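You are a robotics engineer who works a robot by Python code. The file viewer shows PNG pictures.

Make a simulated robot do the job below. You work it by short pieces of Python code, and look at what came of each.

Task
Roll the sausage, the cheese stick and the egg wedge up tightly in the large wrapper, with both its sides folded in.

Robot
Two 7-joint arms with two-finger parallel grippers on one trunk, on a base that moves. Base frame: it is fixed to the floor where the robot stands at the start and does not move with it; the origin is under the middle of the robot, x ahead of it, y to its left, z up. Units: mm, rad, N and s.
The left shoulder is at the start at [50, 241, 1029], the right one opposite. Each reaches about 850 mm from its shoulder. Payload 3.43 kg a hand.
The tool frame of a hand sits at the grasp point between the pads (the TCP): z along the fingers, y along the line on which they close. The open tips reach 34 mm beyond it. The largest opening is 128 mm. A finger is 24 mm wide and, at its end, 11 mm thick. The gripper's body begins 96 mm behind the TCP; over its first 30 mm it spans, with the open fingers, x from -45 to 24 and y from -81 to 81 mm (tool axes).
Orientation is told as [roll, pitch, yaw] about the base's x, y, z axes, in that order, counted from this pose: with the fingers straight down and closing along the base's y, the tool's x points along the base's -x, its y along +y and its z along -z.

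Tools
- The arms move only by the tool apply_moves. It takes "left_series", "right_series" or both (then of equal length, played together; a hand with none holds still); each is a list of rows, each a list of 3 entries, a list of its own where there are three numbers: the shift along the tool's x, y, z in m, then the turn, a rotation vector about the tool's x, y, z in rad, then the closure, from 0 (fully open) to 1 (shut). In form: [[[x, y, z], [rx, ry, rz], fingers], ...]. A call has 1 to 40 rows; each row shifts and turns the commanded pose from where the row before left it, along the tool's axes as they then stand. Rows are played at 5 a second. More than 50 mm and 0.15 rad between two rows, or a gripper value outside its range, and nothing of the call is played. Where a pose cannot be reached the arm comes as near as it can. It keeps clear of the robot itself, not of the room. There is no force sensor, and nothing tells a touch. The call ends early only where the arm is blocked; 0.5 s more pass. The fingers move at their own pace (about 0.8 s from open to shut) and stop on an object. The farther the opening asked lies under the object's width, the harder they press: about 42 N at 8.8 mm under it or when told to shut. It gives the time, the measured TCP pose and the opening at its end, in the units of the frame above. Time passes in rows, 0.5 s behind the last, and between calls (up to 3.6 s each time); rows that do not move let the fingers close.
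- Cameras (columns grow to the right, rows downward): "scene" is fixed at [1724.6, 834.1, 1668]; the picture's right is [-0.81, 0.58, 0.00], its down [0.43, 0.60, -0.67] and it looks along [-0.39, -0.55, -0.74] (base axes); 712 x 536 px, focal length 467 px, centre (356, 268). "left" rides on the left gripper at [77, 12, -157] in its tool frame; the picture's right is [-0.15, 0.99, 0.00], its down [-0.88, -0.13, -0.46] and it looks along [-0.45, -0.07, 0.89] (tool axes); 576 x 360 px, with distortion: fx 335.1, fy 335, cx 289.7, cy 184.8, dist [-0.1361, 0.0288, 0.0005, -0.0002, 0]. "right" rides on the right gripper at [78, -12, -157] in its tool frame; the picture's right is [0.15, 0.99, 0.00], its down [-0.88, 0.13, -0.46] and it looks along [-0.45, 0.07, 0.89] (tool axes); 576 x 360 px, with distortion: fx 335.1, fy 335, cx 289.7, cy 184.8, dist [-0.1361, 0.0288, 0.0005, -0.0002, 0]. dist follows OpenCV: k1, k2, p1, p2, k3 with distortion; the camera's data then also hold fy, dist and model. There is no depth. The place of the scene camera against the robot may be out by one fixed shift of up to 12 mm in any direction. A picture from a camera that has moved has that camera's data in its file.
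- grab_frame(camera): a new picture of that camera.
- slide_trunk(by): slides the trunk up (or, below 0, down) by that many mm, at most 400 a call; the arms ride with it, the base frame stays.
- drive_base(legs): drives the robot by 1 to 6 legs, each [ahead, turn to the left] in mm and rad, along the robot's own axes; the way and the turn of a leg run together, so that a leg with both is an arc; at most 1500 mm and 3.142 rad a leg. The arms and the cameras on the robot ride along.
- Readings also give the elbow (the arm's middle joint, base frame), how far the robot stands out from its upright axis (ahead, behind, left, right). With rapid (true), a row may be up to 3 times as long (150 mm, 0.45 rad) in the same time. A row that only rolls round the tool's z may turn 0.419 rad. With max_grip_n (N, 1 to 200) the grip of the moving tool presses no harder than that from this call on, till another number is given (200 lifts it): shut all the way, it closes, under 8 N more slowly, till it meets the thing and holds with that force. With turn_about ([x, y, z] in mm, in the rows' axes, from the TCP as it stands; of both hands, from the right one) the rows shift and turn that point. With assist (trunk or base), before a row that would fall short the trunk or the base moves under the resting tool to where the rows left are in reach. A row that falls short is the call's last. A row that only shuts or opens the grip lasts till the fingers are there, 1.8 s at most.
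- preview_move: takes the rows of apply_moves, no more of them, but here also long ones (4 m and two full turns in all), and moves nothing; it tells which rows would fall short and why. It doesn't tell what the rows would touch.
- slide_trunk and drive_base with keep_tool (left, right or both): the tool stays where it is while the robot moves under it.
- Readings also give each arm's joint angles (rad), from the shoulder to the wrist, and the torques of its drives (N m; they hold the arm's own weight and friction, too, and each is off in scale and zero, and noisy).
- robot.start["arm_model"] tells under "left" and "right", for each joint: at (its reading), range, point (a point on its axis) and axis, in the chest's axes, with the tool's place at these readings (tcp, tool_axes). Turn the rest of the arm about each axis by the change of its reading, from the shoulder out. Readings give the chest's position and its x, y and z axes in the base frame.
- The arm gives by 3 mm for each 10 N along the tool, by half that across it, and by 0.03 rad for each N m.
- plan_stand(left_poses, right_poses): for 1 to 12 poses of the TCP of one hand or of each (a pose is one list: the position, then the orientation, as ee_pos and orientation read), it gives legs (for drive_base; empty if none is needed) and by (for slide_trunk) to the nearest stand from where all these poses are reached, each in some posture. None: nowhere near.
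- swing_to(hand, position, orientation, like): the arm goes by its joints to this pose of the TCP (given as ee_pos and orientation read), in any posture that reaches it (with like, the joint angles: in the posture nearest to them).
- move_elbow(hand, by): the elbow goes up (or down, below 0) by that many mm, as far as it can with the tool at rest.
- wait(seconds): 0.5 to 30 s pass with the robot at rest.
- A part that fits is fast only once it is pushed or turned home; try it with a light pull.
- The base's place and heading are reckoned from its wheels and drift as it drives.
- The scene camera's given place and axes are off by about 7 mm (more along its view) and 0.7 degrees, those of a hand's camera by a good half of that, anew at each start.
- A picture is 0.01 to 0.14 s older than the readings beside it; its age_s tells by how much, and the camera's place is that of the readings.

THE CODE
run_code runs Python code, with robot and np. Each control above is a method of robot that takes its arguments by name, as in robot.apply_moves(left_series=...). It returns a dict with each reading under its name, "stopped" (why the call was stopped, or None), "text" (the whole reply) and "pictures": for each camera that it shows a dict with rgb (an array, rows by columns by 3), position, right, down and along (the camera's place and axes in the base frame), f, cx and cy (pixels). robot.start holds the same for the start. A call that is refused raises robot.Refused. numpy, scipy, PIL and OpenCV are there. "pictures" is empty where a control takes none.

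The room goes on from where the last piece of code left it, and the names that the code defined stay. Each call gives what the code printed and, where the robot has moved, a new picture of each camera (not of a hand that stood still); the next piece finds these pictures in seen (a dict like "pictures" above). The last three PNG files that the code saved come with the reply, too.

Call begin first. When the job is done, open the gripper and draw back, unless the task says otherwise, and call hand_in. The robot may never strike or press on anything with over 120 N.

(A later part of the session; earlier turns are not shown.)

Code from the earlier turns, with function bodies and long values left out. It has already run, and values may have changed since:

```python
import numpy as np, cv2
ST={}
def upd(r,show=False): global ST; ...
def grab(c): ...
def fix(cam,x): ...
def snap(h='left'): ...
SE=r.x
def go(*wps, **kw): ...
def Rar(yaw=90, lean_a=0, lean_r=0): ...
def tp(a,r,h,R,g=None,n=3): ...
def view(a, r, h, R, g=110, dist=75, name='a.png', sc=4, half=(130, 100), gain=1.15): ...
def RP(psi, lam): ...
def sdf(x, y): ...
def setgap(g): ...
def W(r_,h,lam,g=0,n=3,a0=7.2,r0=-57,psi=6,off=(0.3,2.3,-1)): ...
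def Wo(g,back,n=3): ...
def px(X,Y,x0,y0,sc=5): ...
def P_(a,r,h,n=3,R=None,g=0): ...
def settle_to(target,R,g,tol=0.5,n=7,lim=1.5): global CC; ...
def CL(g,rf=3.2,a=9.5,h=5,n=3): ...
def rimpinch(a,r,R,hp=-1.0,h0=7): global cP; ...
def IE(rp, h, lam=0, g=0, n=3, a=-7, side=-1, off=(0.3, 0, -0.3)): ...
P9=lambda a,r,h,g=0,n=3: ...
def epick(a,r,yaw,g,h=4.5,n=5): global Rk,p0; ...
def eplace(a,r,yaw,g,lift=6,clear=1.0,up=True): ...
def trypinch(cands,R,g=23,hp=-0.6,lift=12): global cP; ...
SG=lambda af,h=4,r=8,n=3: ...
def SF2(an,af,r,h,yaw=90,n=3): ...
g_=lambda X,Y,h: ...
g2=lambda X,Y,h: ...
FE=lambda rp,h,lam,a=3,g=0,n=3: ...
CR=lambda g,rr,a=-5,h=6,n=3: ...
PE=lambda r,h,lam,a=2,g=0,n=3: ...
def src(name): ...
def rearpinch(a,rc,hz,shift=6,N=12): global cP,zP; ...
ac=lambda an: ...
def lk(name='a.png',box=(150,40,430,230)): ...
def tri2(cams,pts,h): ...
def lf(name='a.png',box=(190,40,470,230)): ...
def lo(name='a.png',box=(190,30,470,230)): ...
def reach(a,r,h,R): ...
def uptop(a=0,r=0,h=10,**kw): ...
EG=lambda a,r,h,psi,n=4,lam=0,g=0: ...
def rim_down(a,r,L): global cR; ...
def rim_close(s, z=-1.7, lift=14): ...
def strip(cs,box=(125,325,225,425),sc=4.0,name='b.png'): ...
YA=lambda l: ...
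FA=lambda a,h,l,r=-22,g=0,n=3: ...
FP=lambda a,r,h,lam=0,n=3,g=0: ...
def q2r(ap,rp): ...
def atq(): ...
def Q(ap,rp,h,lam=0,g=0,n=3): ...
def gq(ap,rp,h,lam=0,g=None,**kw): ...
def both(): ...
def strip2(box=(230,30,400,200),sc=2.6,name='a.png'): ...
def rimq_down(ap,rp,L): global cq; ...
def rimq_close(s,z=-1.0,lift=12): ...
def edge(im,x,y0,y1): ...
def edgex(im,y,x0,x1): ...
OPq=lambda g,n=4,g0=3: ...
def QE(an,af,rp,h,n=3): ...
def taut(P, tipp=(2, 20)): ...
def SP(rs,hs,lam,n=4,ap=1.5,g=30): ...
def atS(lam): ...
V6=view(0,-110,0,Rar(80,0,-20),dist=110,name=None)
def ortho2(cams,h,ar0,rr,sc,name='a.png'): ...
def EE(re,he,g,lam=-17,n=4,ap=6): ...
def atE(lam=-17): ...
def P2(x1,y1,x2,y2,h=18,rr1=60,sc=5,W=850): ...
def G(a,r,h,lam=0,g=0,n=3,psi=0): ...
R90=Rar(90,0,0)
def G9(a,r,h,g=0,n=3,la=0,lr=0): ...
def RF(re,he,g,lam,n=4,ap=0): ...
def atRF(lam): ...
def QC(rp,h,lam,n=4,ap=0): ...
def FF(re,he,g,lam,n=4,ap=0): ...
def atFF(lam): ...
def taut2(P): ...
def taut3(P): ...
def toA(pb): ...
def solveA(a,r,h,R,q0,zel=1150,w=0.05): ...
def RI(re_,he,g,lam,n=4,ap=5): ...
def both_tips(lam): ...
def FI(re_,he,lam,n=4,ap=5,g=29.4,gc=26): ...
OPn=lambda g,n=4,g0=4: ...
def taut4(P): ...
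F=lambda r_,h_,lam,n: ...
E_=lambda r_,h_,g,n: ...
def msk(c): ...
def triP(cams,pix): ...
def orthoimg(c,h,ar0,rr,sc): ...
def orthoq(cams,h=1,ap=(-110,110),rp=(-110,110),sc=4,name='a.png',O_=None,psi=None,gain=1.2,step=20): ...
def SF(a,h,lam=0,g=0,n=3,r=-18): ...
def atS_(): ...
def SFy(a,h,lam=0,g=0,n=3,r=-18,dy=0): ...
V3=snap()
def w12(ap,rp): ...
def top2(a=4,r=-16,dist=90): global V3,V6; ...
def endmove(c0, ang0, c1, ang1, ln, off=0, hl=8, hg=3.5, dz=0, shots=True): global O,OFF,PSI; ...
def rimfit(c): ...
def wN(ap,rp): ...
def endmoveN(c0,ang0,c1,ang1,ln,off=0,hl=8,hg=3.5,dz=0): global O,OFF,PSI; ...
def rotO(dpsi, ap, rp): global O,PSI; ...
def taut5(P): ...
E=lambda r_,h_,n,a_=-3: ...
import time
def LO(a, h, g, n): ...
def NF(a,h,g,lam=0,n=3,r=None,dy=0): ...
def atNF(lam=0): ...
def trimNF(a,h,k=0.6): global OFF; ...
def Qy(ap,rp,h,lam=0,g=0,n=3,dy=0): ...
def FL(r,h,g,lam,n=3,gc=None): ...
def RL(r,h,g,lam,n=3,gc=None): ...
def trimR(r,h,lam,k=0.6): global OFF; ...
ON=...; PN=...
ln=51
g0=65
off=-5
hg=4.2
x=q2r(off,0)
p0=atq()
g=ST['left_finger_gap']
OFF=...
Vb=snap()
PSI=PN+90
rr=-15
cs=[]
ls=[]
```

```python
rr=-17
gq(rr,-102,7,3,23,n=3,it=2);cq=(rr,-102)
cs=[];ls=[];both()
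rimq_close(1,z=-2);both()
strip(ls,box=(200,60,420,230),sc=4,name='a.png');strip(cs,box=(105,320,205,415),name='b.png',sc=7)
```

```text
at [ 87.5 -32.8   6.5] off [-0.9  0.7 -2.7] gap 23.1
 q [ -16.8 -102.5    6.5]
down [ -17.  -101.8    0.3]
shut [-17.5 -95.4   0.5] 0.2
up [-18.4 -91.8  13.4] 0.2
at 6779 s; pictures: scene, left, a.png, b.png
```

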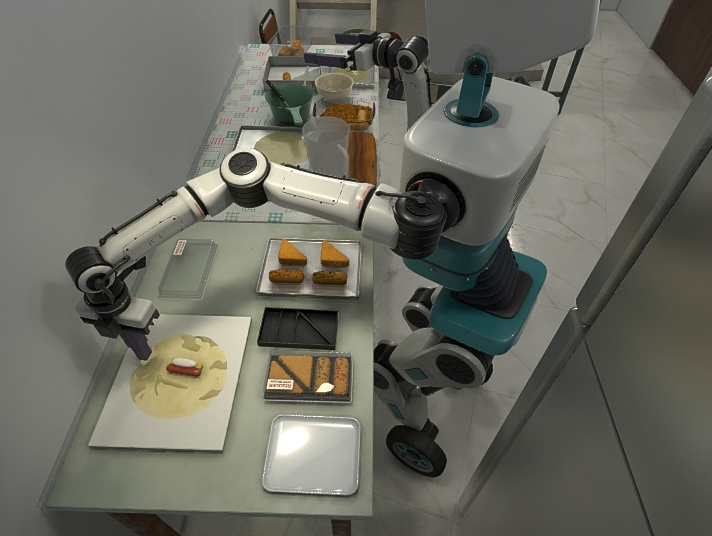

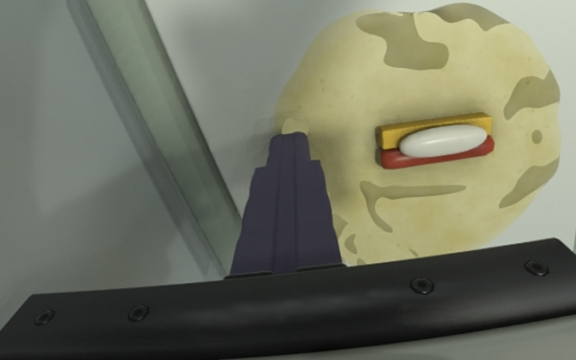

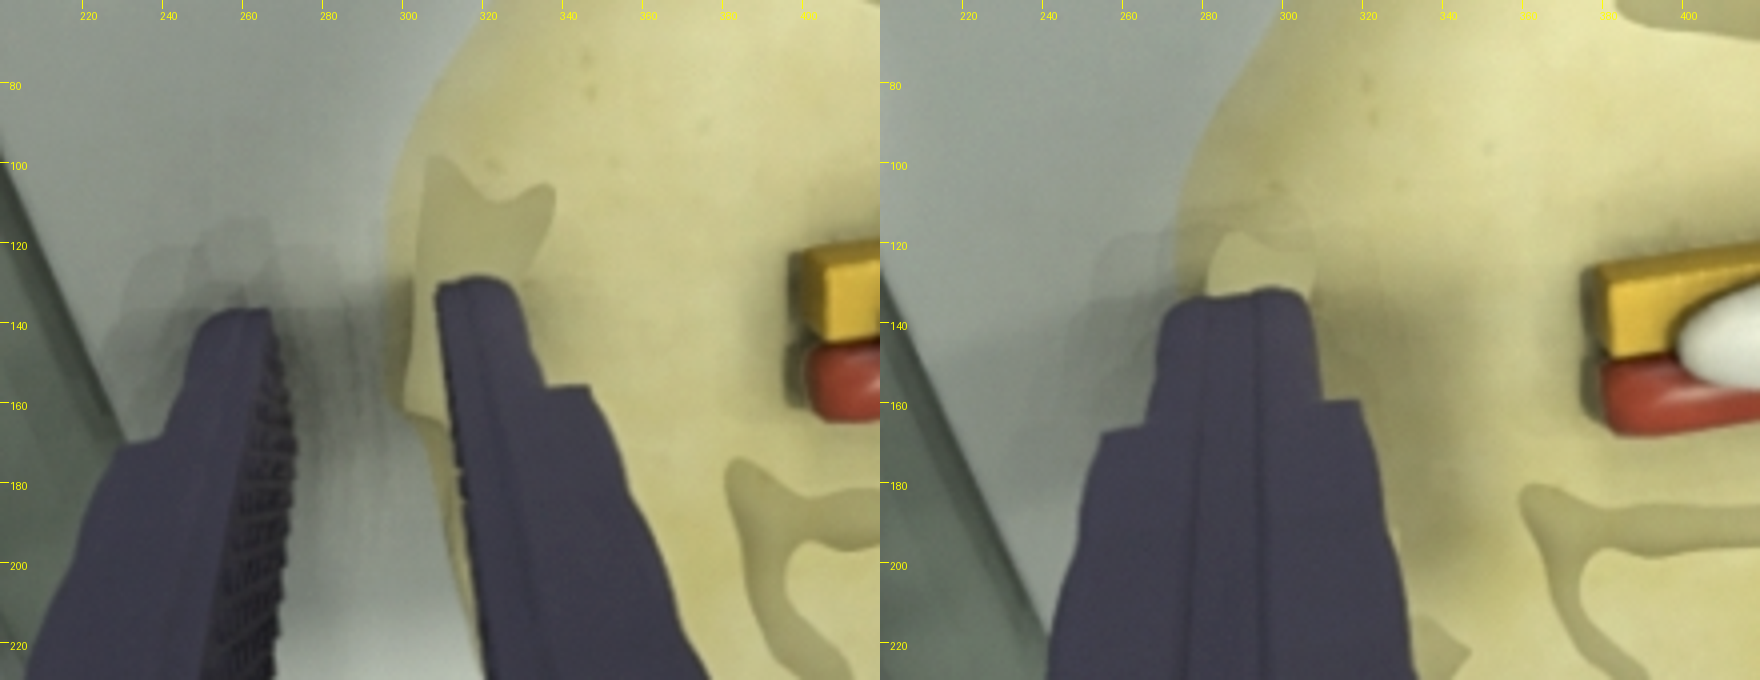

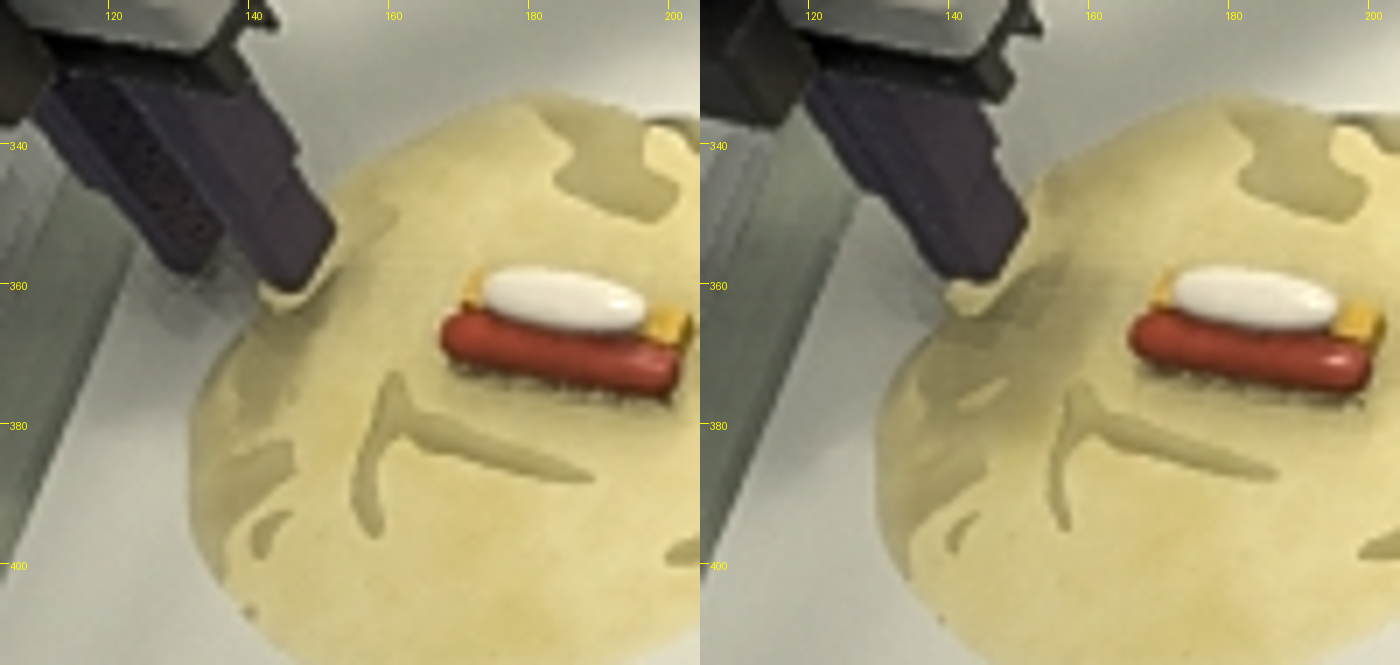

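```python
rr=-13
go(SF(96,30,3,23,3,rr),quiet=True,max_grip_n=200);setgap(23)
gq(rr,-101,18,3,23,n=3,it=1);gq(rr,-101,8,3,23,n=3,it=2);cq=(rr,-101)
cs=[];ls=[];both()
rimq_close(1,z=-2);both()
strip(ls,box=(200,60,420,230),sc=4,name='a.png')
orthoq(ls,h=8,ap=(0,120),rp=(-70,50),sc=6,psi=PN,O_=ON,step=10,name='b.png')
```

```text
gap set 23.2
at [ 85.5 -29.   19.1] off [-1.3  0.7 -1.6] gap 23.2
 q [ -13.  -100.5   19.1]
at [ 86.  -29.4   7.4] off [-0.2 -0.3 -2.4] gap 23.2
 q [ -13.4 -101.     7.4]
down [ -11.9 -100.9   -0.7]
shut [-13.1 -93.5  -0.3] 2.3
up [-12.6 -91.3  13. ] 2.3
at 6790 s; pictures: scene, left, a.png, b.png
```

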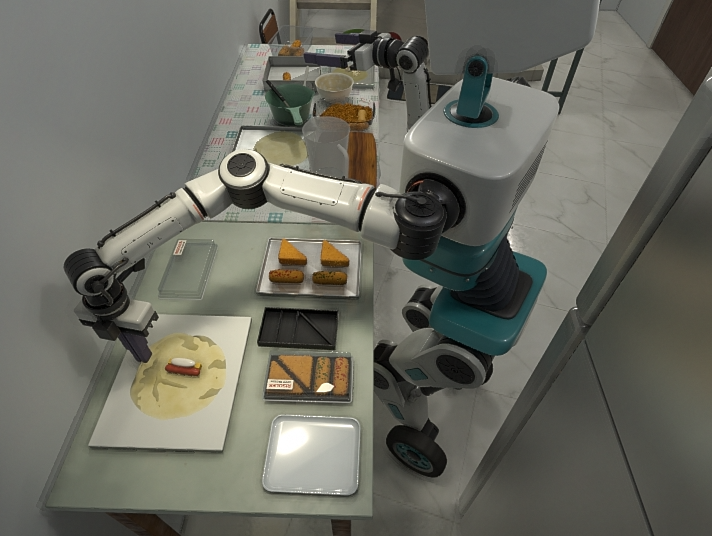

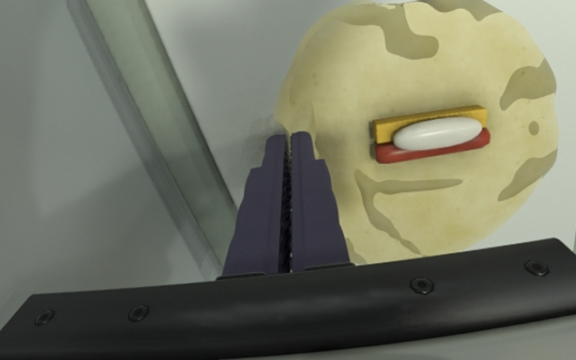

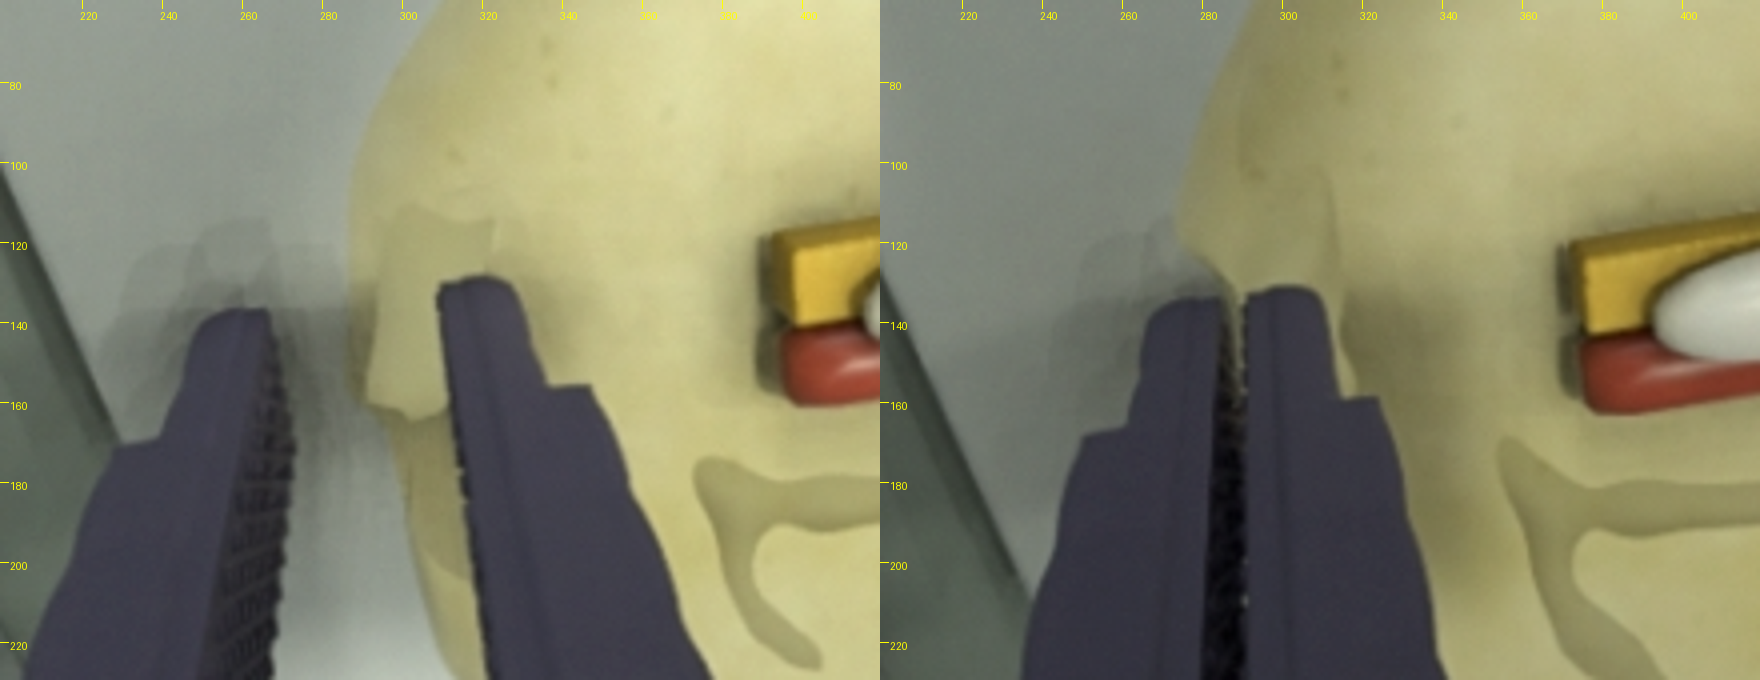

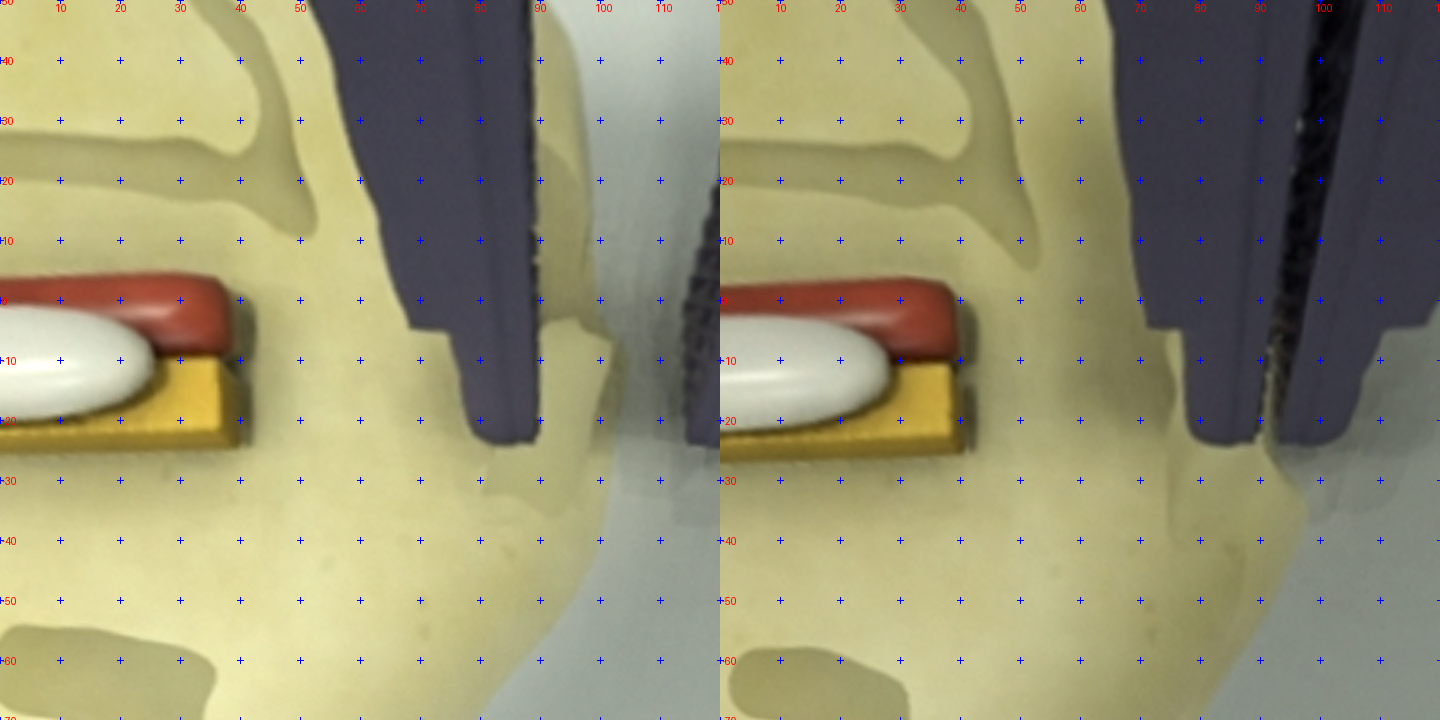

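```python
cs=[];ls=[]
go(SFy(86,22,-2,0,3,rr),SFy(78,34,-7,0,3,rr),SFy(66,44.5,-13,0,3,rr+0.5,-1),SFy(52,50.5,-19,0,3,rr+1,-2),quiet=True,max_grip_n=15);p=atS_();print(np.round(p,1));both()
OFF=OFF+0.6*np.r_[q2r(p[1],-p[0])-q2r(rr+1,-52),p[2]-50.5]
go(SFy(38,51.5,-25,0,3,rr+2,-4),SFy(25,48.5,-30,0,3,rr+2.5,-6),quiet=True);p=atS_();print(np.round(p,1));both()
OFF=OFF+0.6*np.r_[q2r(p[1],-p[0])-q2r(rr+2.5,-25),p[2]-48.5]
go(SFy(14,42.5,-34,0,4,rr+3,-7),quiet=True);p=atS_();print(np.round(p,1));both()
OFF=OFF+0.5*np.r_[q2r(p[1],-p[0])-q2r(rr+3,-14),p[2]-42.5]
go(SFy(6,36.5,-34,0,4,rr+3,-8),quiet=True);print(np.round(atS_(),1));both()
strip(ls,box=(190,0,410,250),sc=2.05,name='a.png');strip(cs,box=(120,320,230,425),name='b.png',sc=4)
orthoq(ls[1:],h=10,ap=(-50,70),rp=(-100,40),sc=4.6,psi=PN,O_=ON,step=10,name='c.png')
```

```text
[ 51.3 -11.7  50.    2.2]
[24.5 -9.8 48.7  2.2]
[ 13.8 -10.8  42.6   2.2]
[  6.9 -10.4  36.    2.2]
at 6797 s; pictures: scene, left, a.png, b.png, c.png
```

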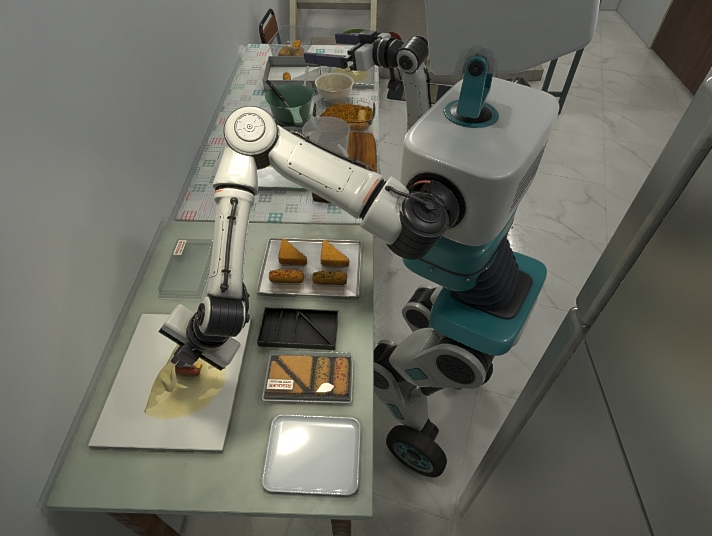

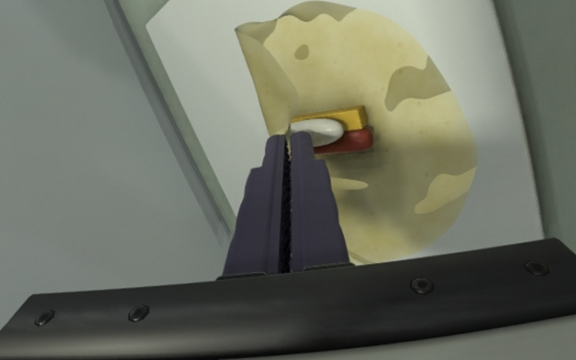

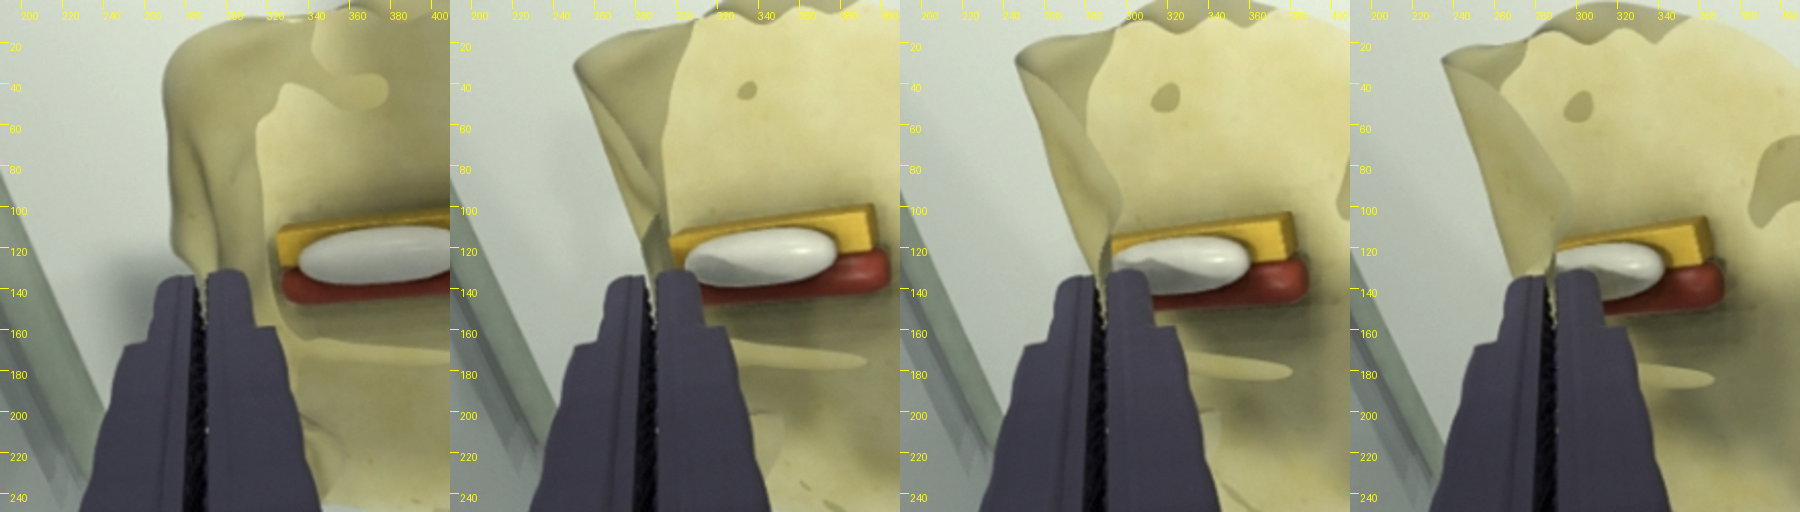

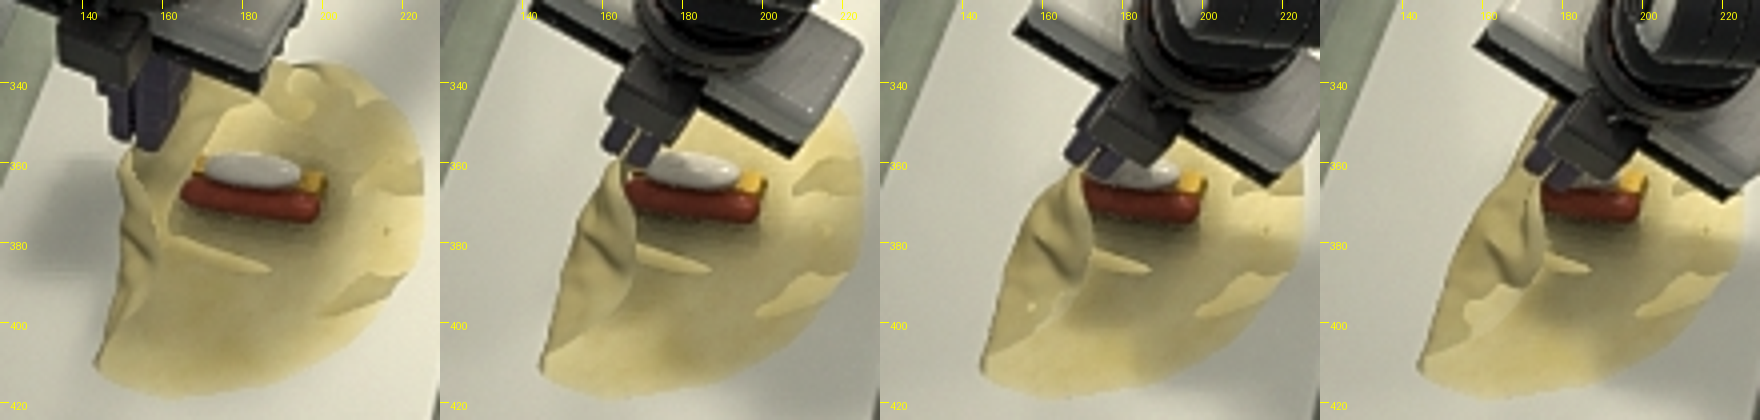

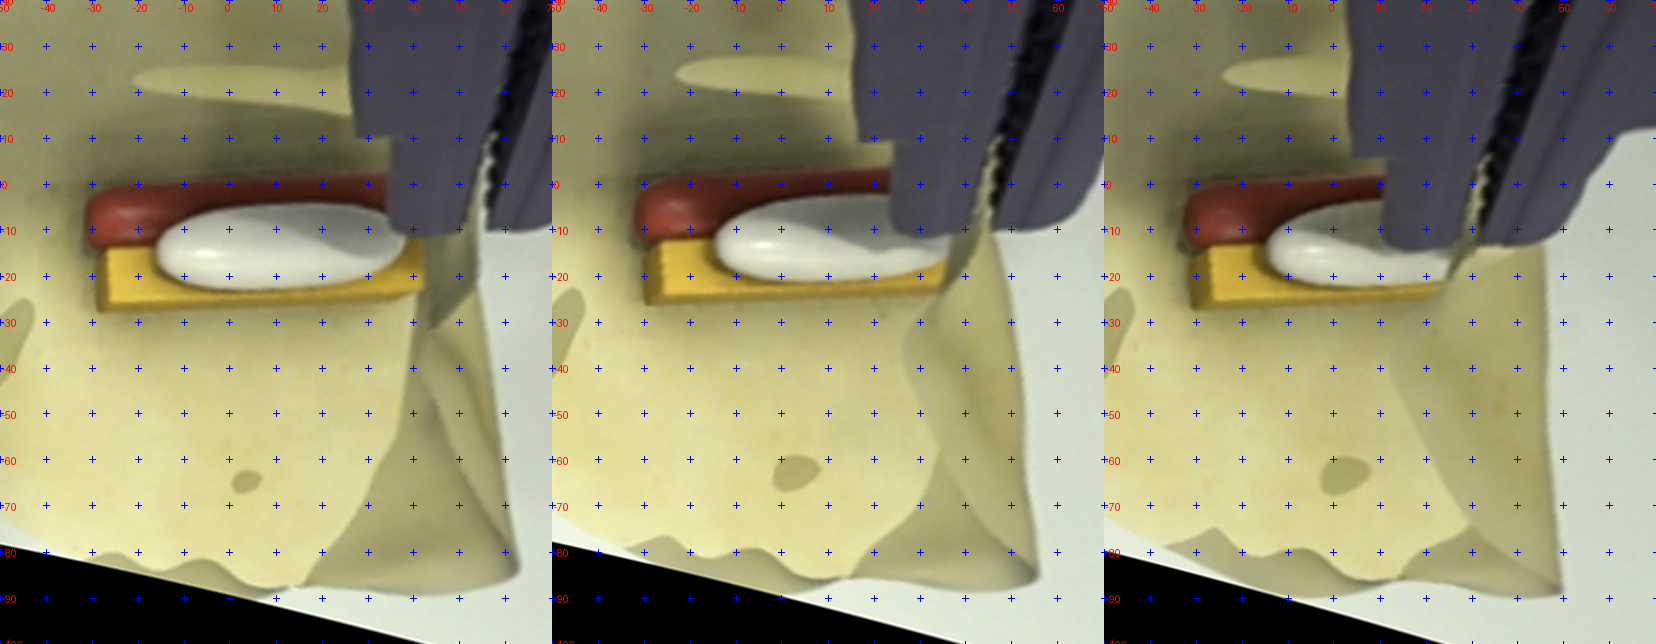

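```python
cs=[];ls=[]
L=-30;l=np.radians(L);rr=-10
go(SFy(1,33.3,L,0,4,rr,-8),quiet=True);p=atS_();print(np.round(p,1));both()
go(NF(0,33,9,L,3,rr,-8),NF(0,33,9,L,3,rr,-8),quiet=True,max_grip_n=200);print(atNF(L));both()
go(NF(-5,35.5,9,L,3,rr,-8),NF(-12,40,9,L,3,rr,-8),quiet=True)
go(NF(-20,58,9,L,4,rr,-8),quiet=True);both()
strip(ls,box=(190,0,410,250),sc=2.6,name='b.png')
Vb=view(-22,-25,0,Rar(90,0,-12),g=127,dist=130,name=None);upd(robot.wait(seconds=0.5));Vb=snap()
orthoq([Vb,fix(grab('scene'),SE)],h=5,ap=(-105,75),rp=(-105,105),sc=4.4,psi=PN,O_=ON,step=10,name='a.png')
```

```text
[ 0.7 -9.4 33.3  2.2]
[ 0.6 -9.  32.8  8.2]
at 6804 s; pictures: scene, left, b.png, a.png
```

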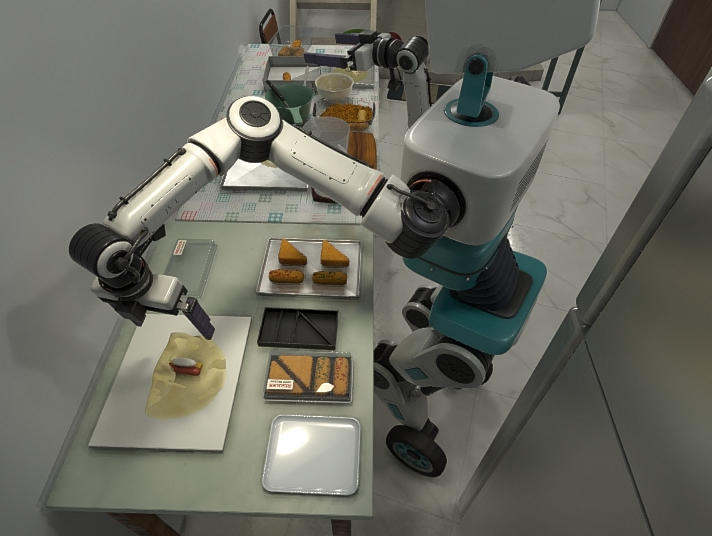

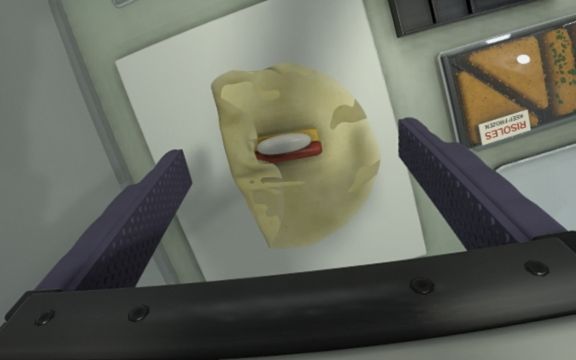

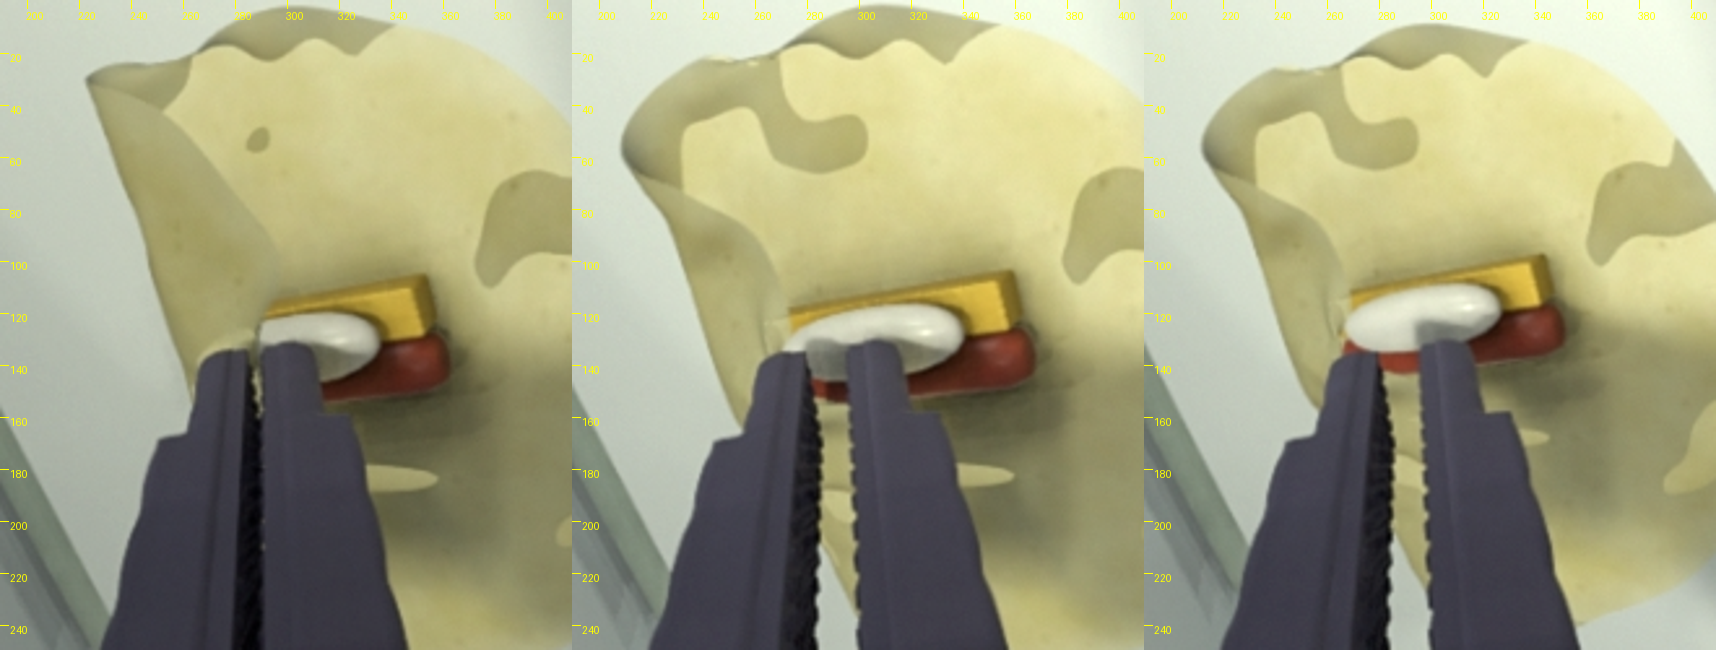

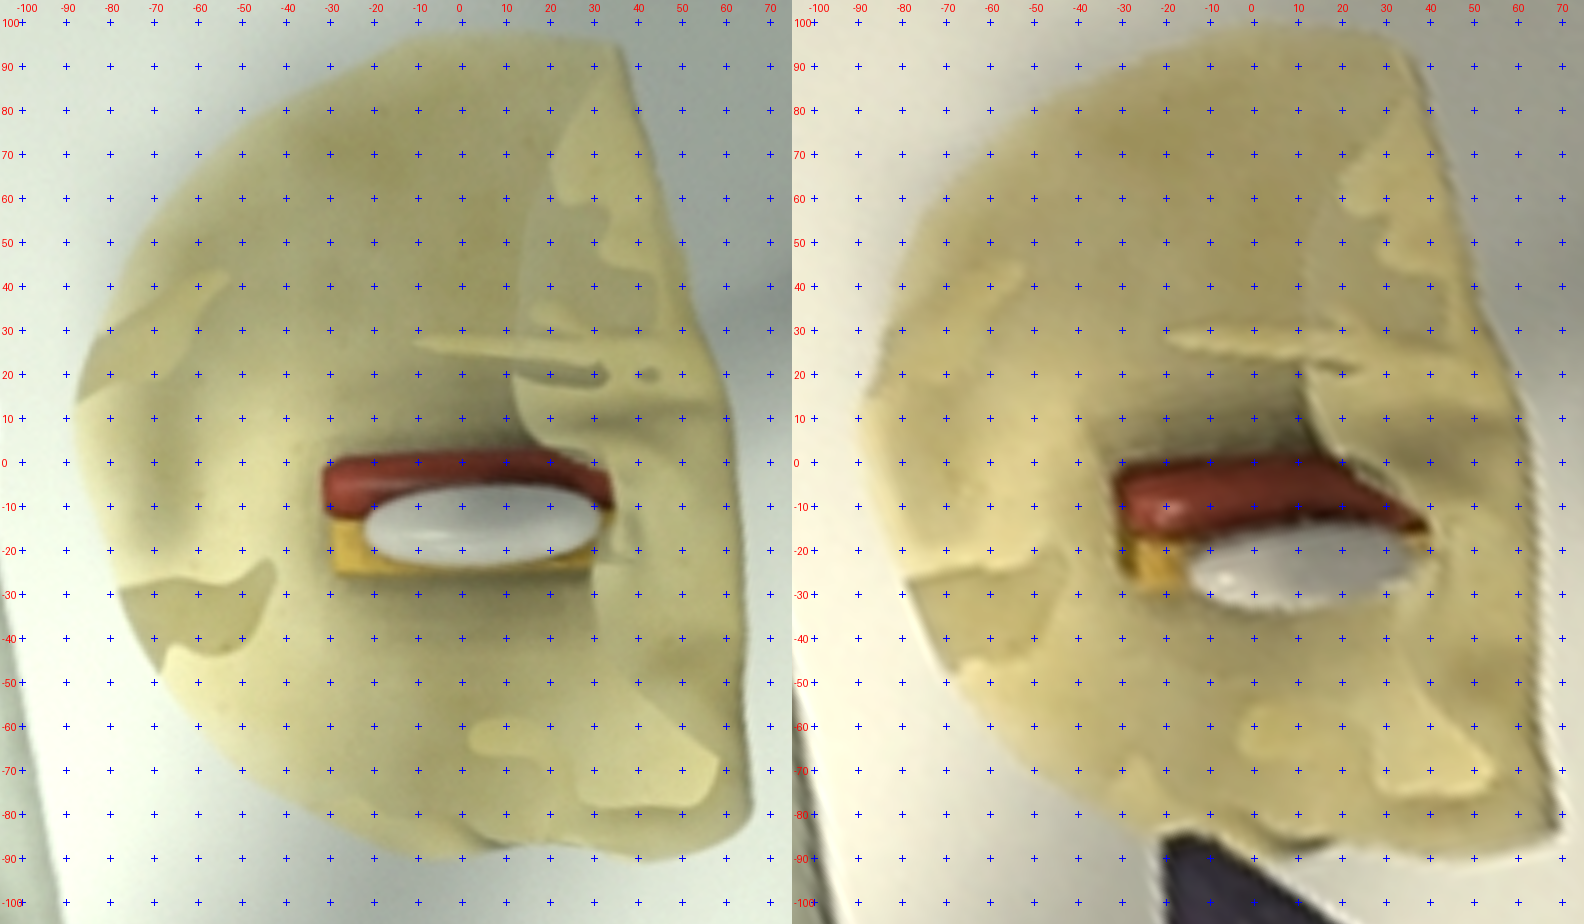

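```python
O=wN(4,-11.5);PSI=PN+2;A=-8
x=q2r(A,0)
go(tp(x[0],x[1],90,R90,38,4),quiet=True,max_grip_n=200,astep=0.14)
go(tp(x[0],x[1],60,RP(PSI,0),37,7),quiet=True,astep=0.14);setgap(37);print(ST['left_elbow'])
gq(A,0,36,0,37,n=3,it=2);gq(A,0,22,0,37,n=3,it=2)
cs=[];ls=[]
go(Q(A,0,11,0,37,3),quiet=True);p=atq();print(p);OFF=OFF+0.5*np.r_[q2r(p[0],p[1])-q2r(A,0),p[2]-11]
go(Q(A,0,4.3,0,37,2),quiet=True);both_tips(0);both()
go(Q(A,0,4.3,0,31,3),Q(A,0,4.3,0,28,2),quiet=True,max_grip_n=3)
go(Q(A,0,4.3,0,20,3),Q(A,0,4.3,0,20,3),quiet=True,max_grip_n=3);pE=atq();g=ST['left_finger_gap'];print(pE,g);both()
if 24<g<29:
    go(Q(A,0,5.8,0,20,2),Q(A+8,0,5.8,0,20,6),quiet=True);print(atq());both()
    go(Q(A+16,0,5.6,0,20,6),quiet=True);print(atq());both()
strip(ls,box=(200,60,390,260),sc=2.4,name='a.png');strip(cs,box=(140,325,220,410),name='b.png',sc=5.6)
```

```text
gap set 37.9
[1441.6, 157.3, 1212.7]
at [-18.9 -27.4  36.4] off [-0.9  0.2 -2.1] gap 37.9
 q [-7.9  0.3 36.4]
at [-19.7 -27.4  22.7] off [-0.9  0.3 -2.6] gap 37.9
 q [-8.7  0.4 22.7]
[-5.2 -0.2 11.4]
a -8.5 front [-19.2   4.2] rear [18.6  4.2] gap 37.9 elbow z 1180.9
[-8.1 -0.5  4.5] 26.4
[-1.4 -0.9  3.9]
[ 6.1 -0.2  3.6]
at 6825 s; pictures: scene, left, a.png, b.png
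```

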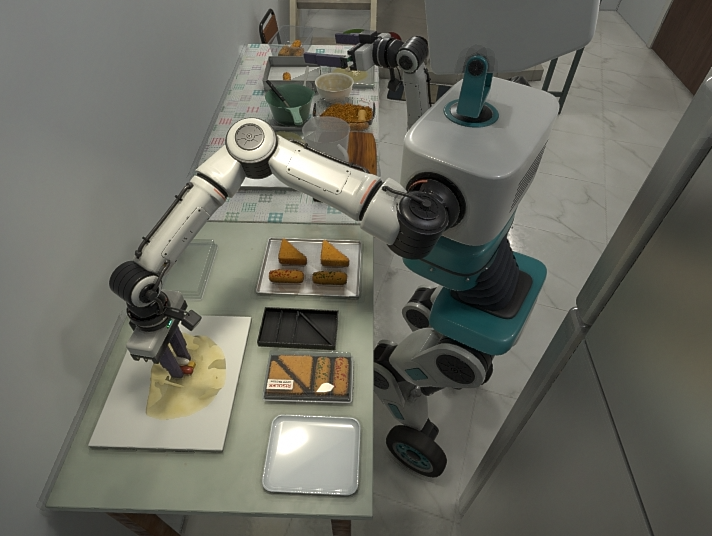

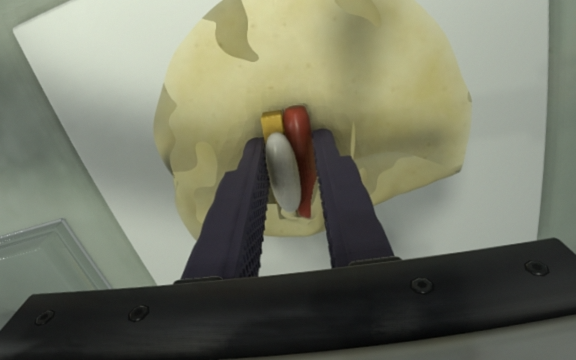

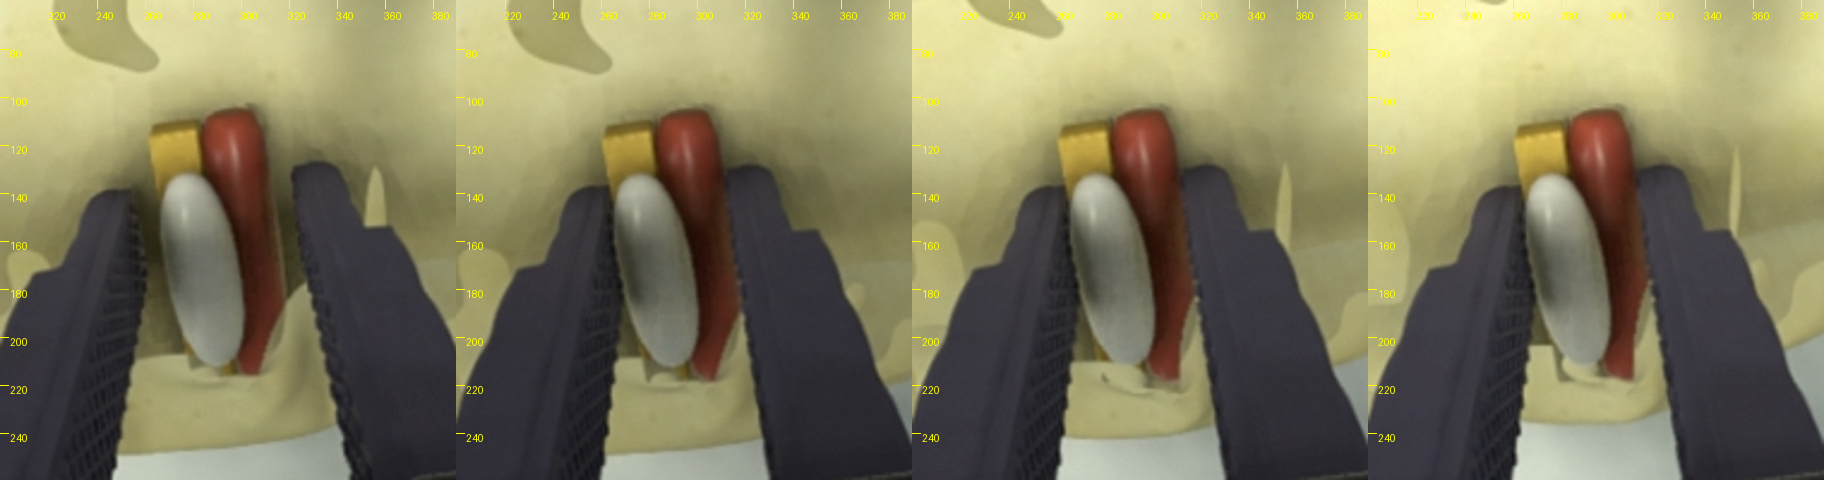

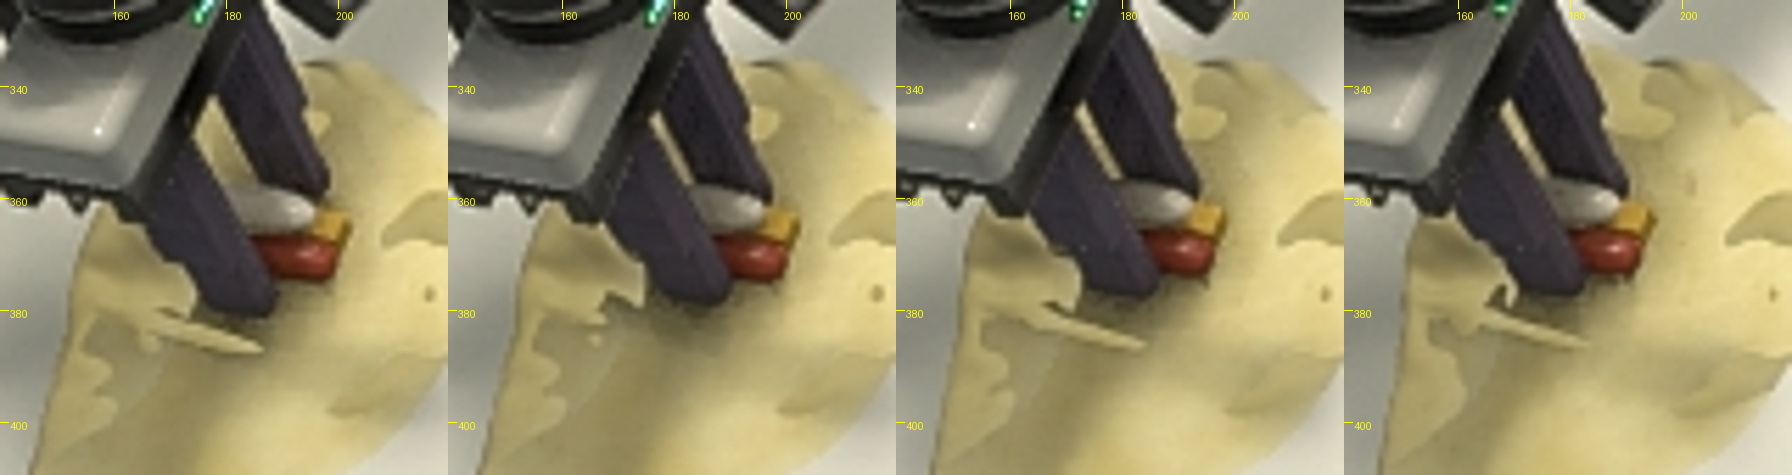

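```python
go(Q(A+14.5,0,5.6,0,30,3),Q(A+14,0,5.6,0,35,3),quiet=True,max_grip_n=20)
go(Q(A+8,0,8,0,35,3),Q(A+6,0,50,0,36,5),quiet=True)
go(tp(*wN(0,-10),75,RP(PN+90,0),60,6),quiet=True,astep=0.14)
top2(-6,-22);orthoq([V3,V6],h=10,ap=(-100,85),rp=(-100,105),sc=4.5,psi=PN,O_=ON,step=10)
orthoq([V3,V6,fix(grab('scene'),SE)],h=16,ap=(-25,80),rp=(-55,40),sc=5.7,psi=PN,O_=ON,step=10,name='b.png');print(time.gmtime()[3:5])
```

```text
(12, 58)
at 6839 s; pictures: scene, left, a.png, b.png
```

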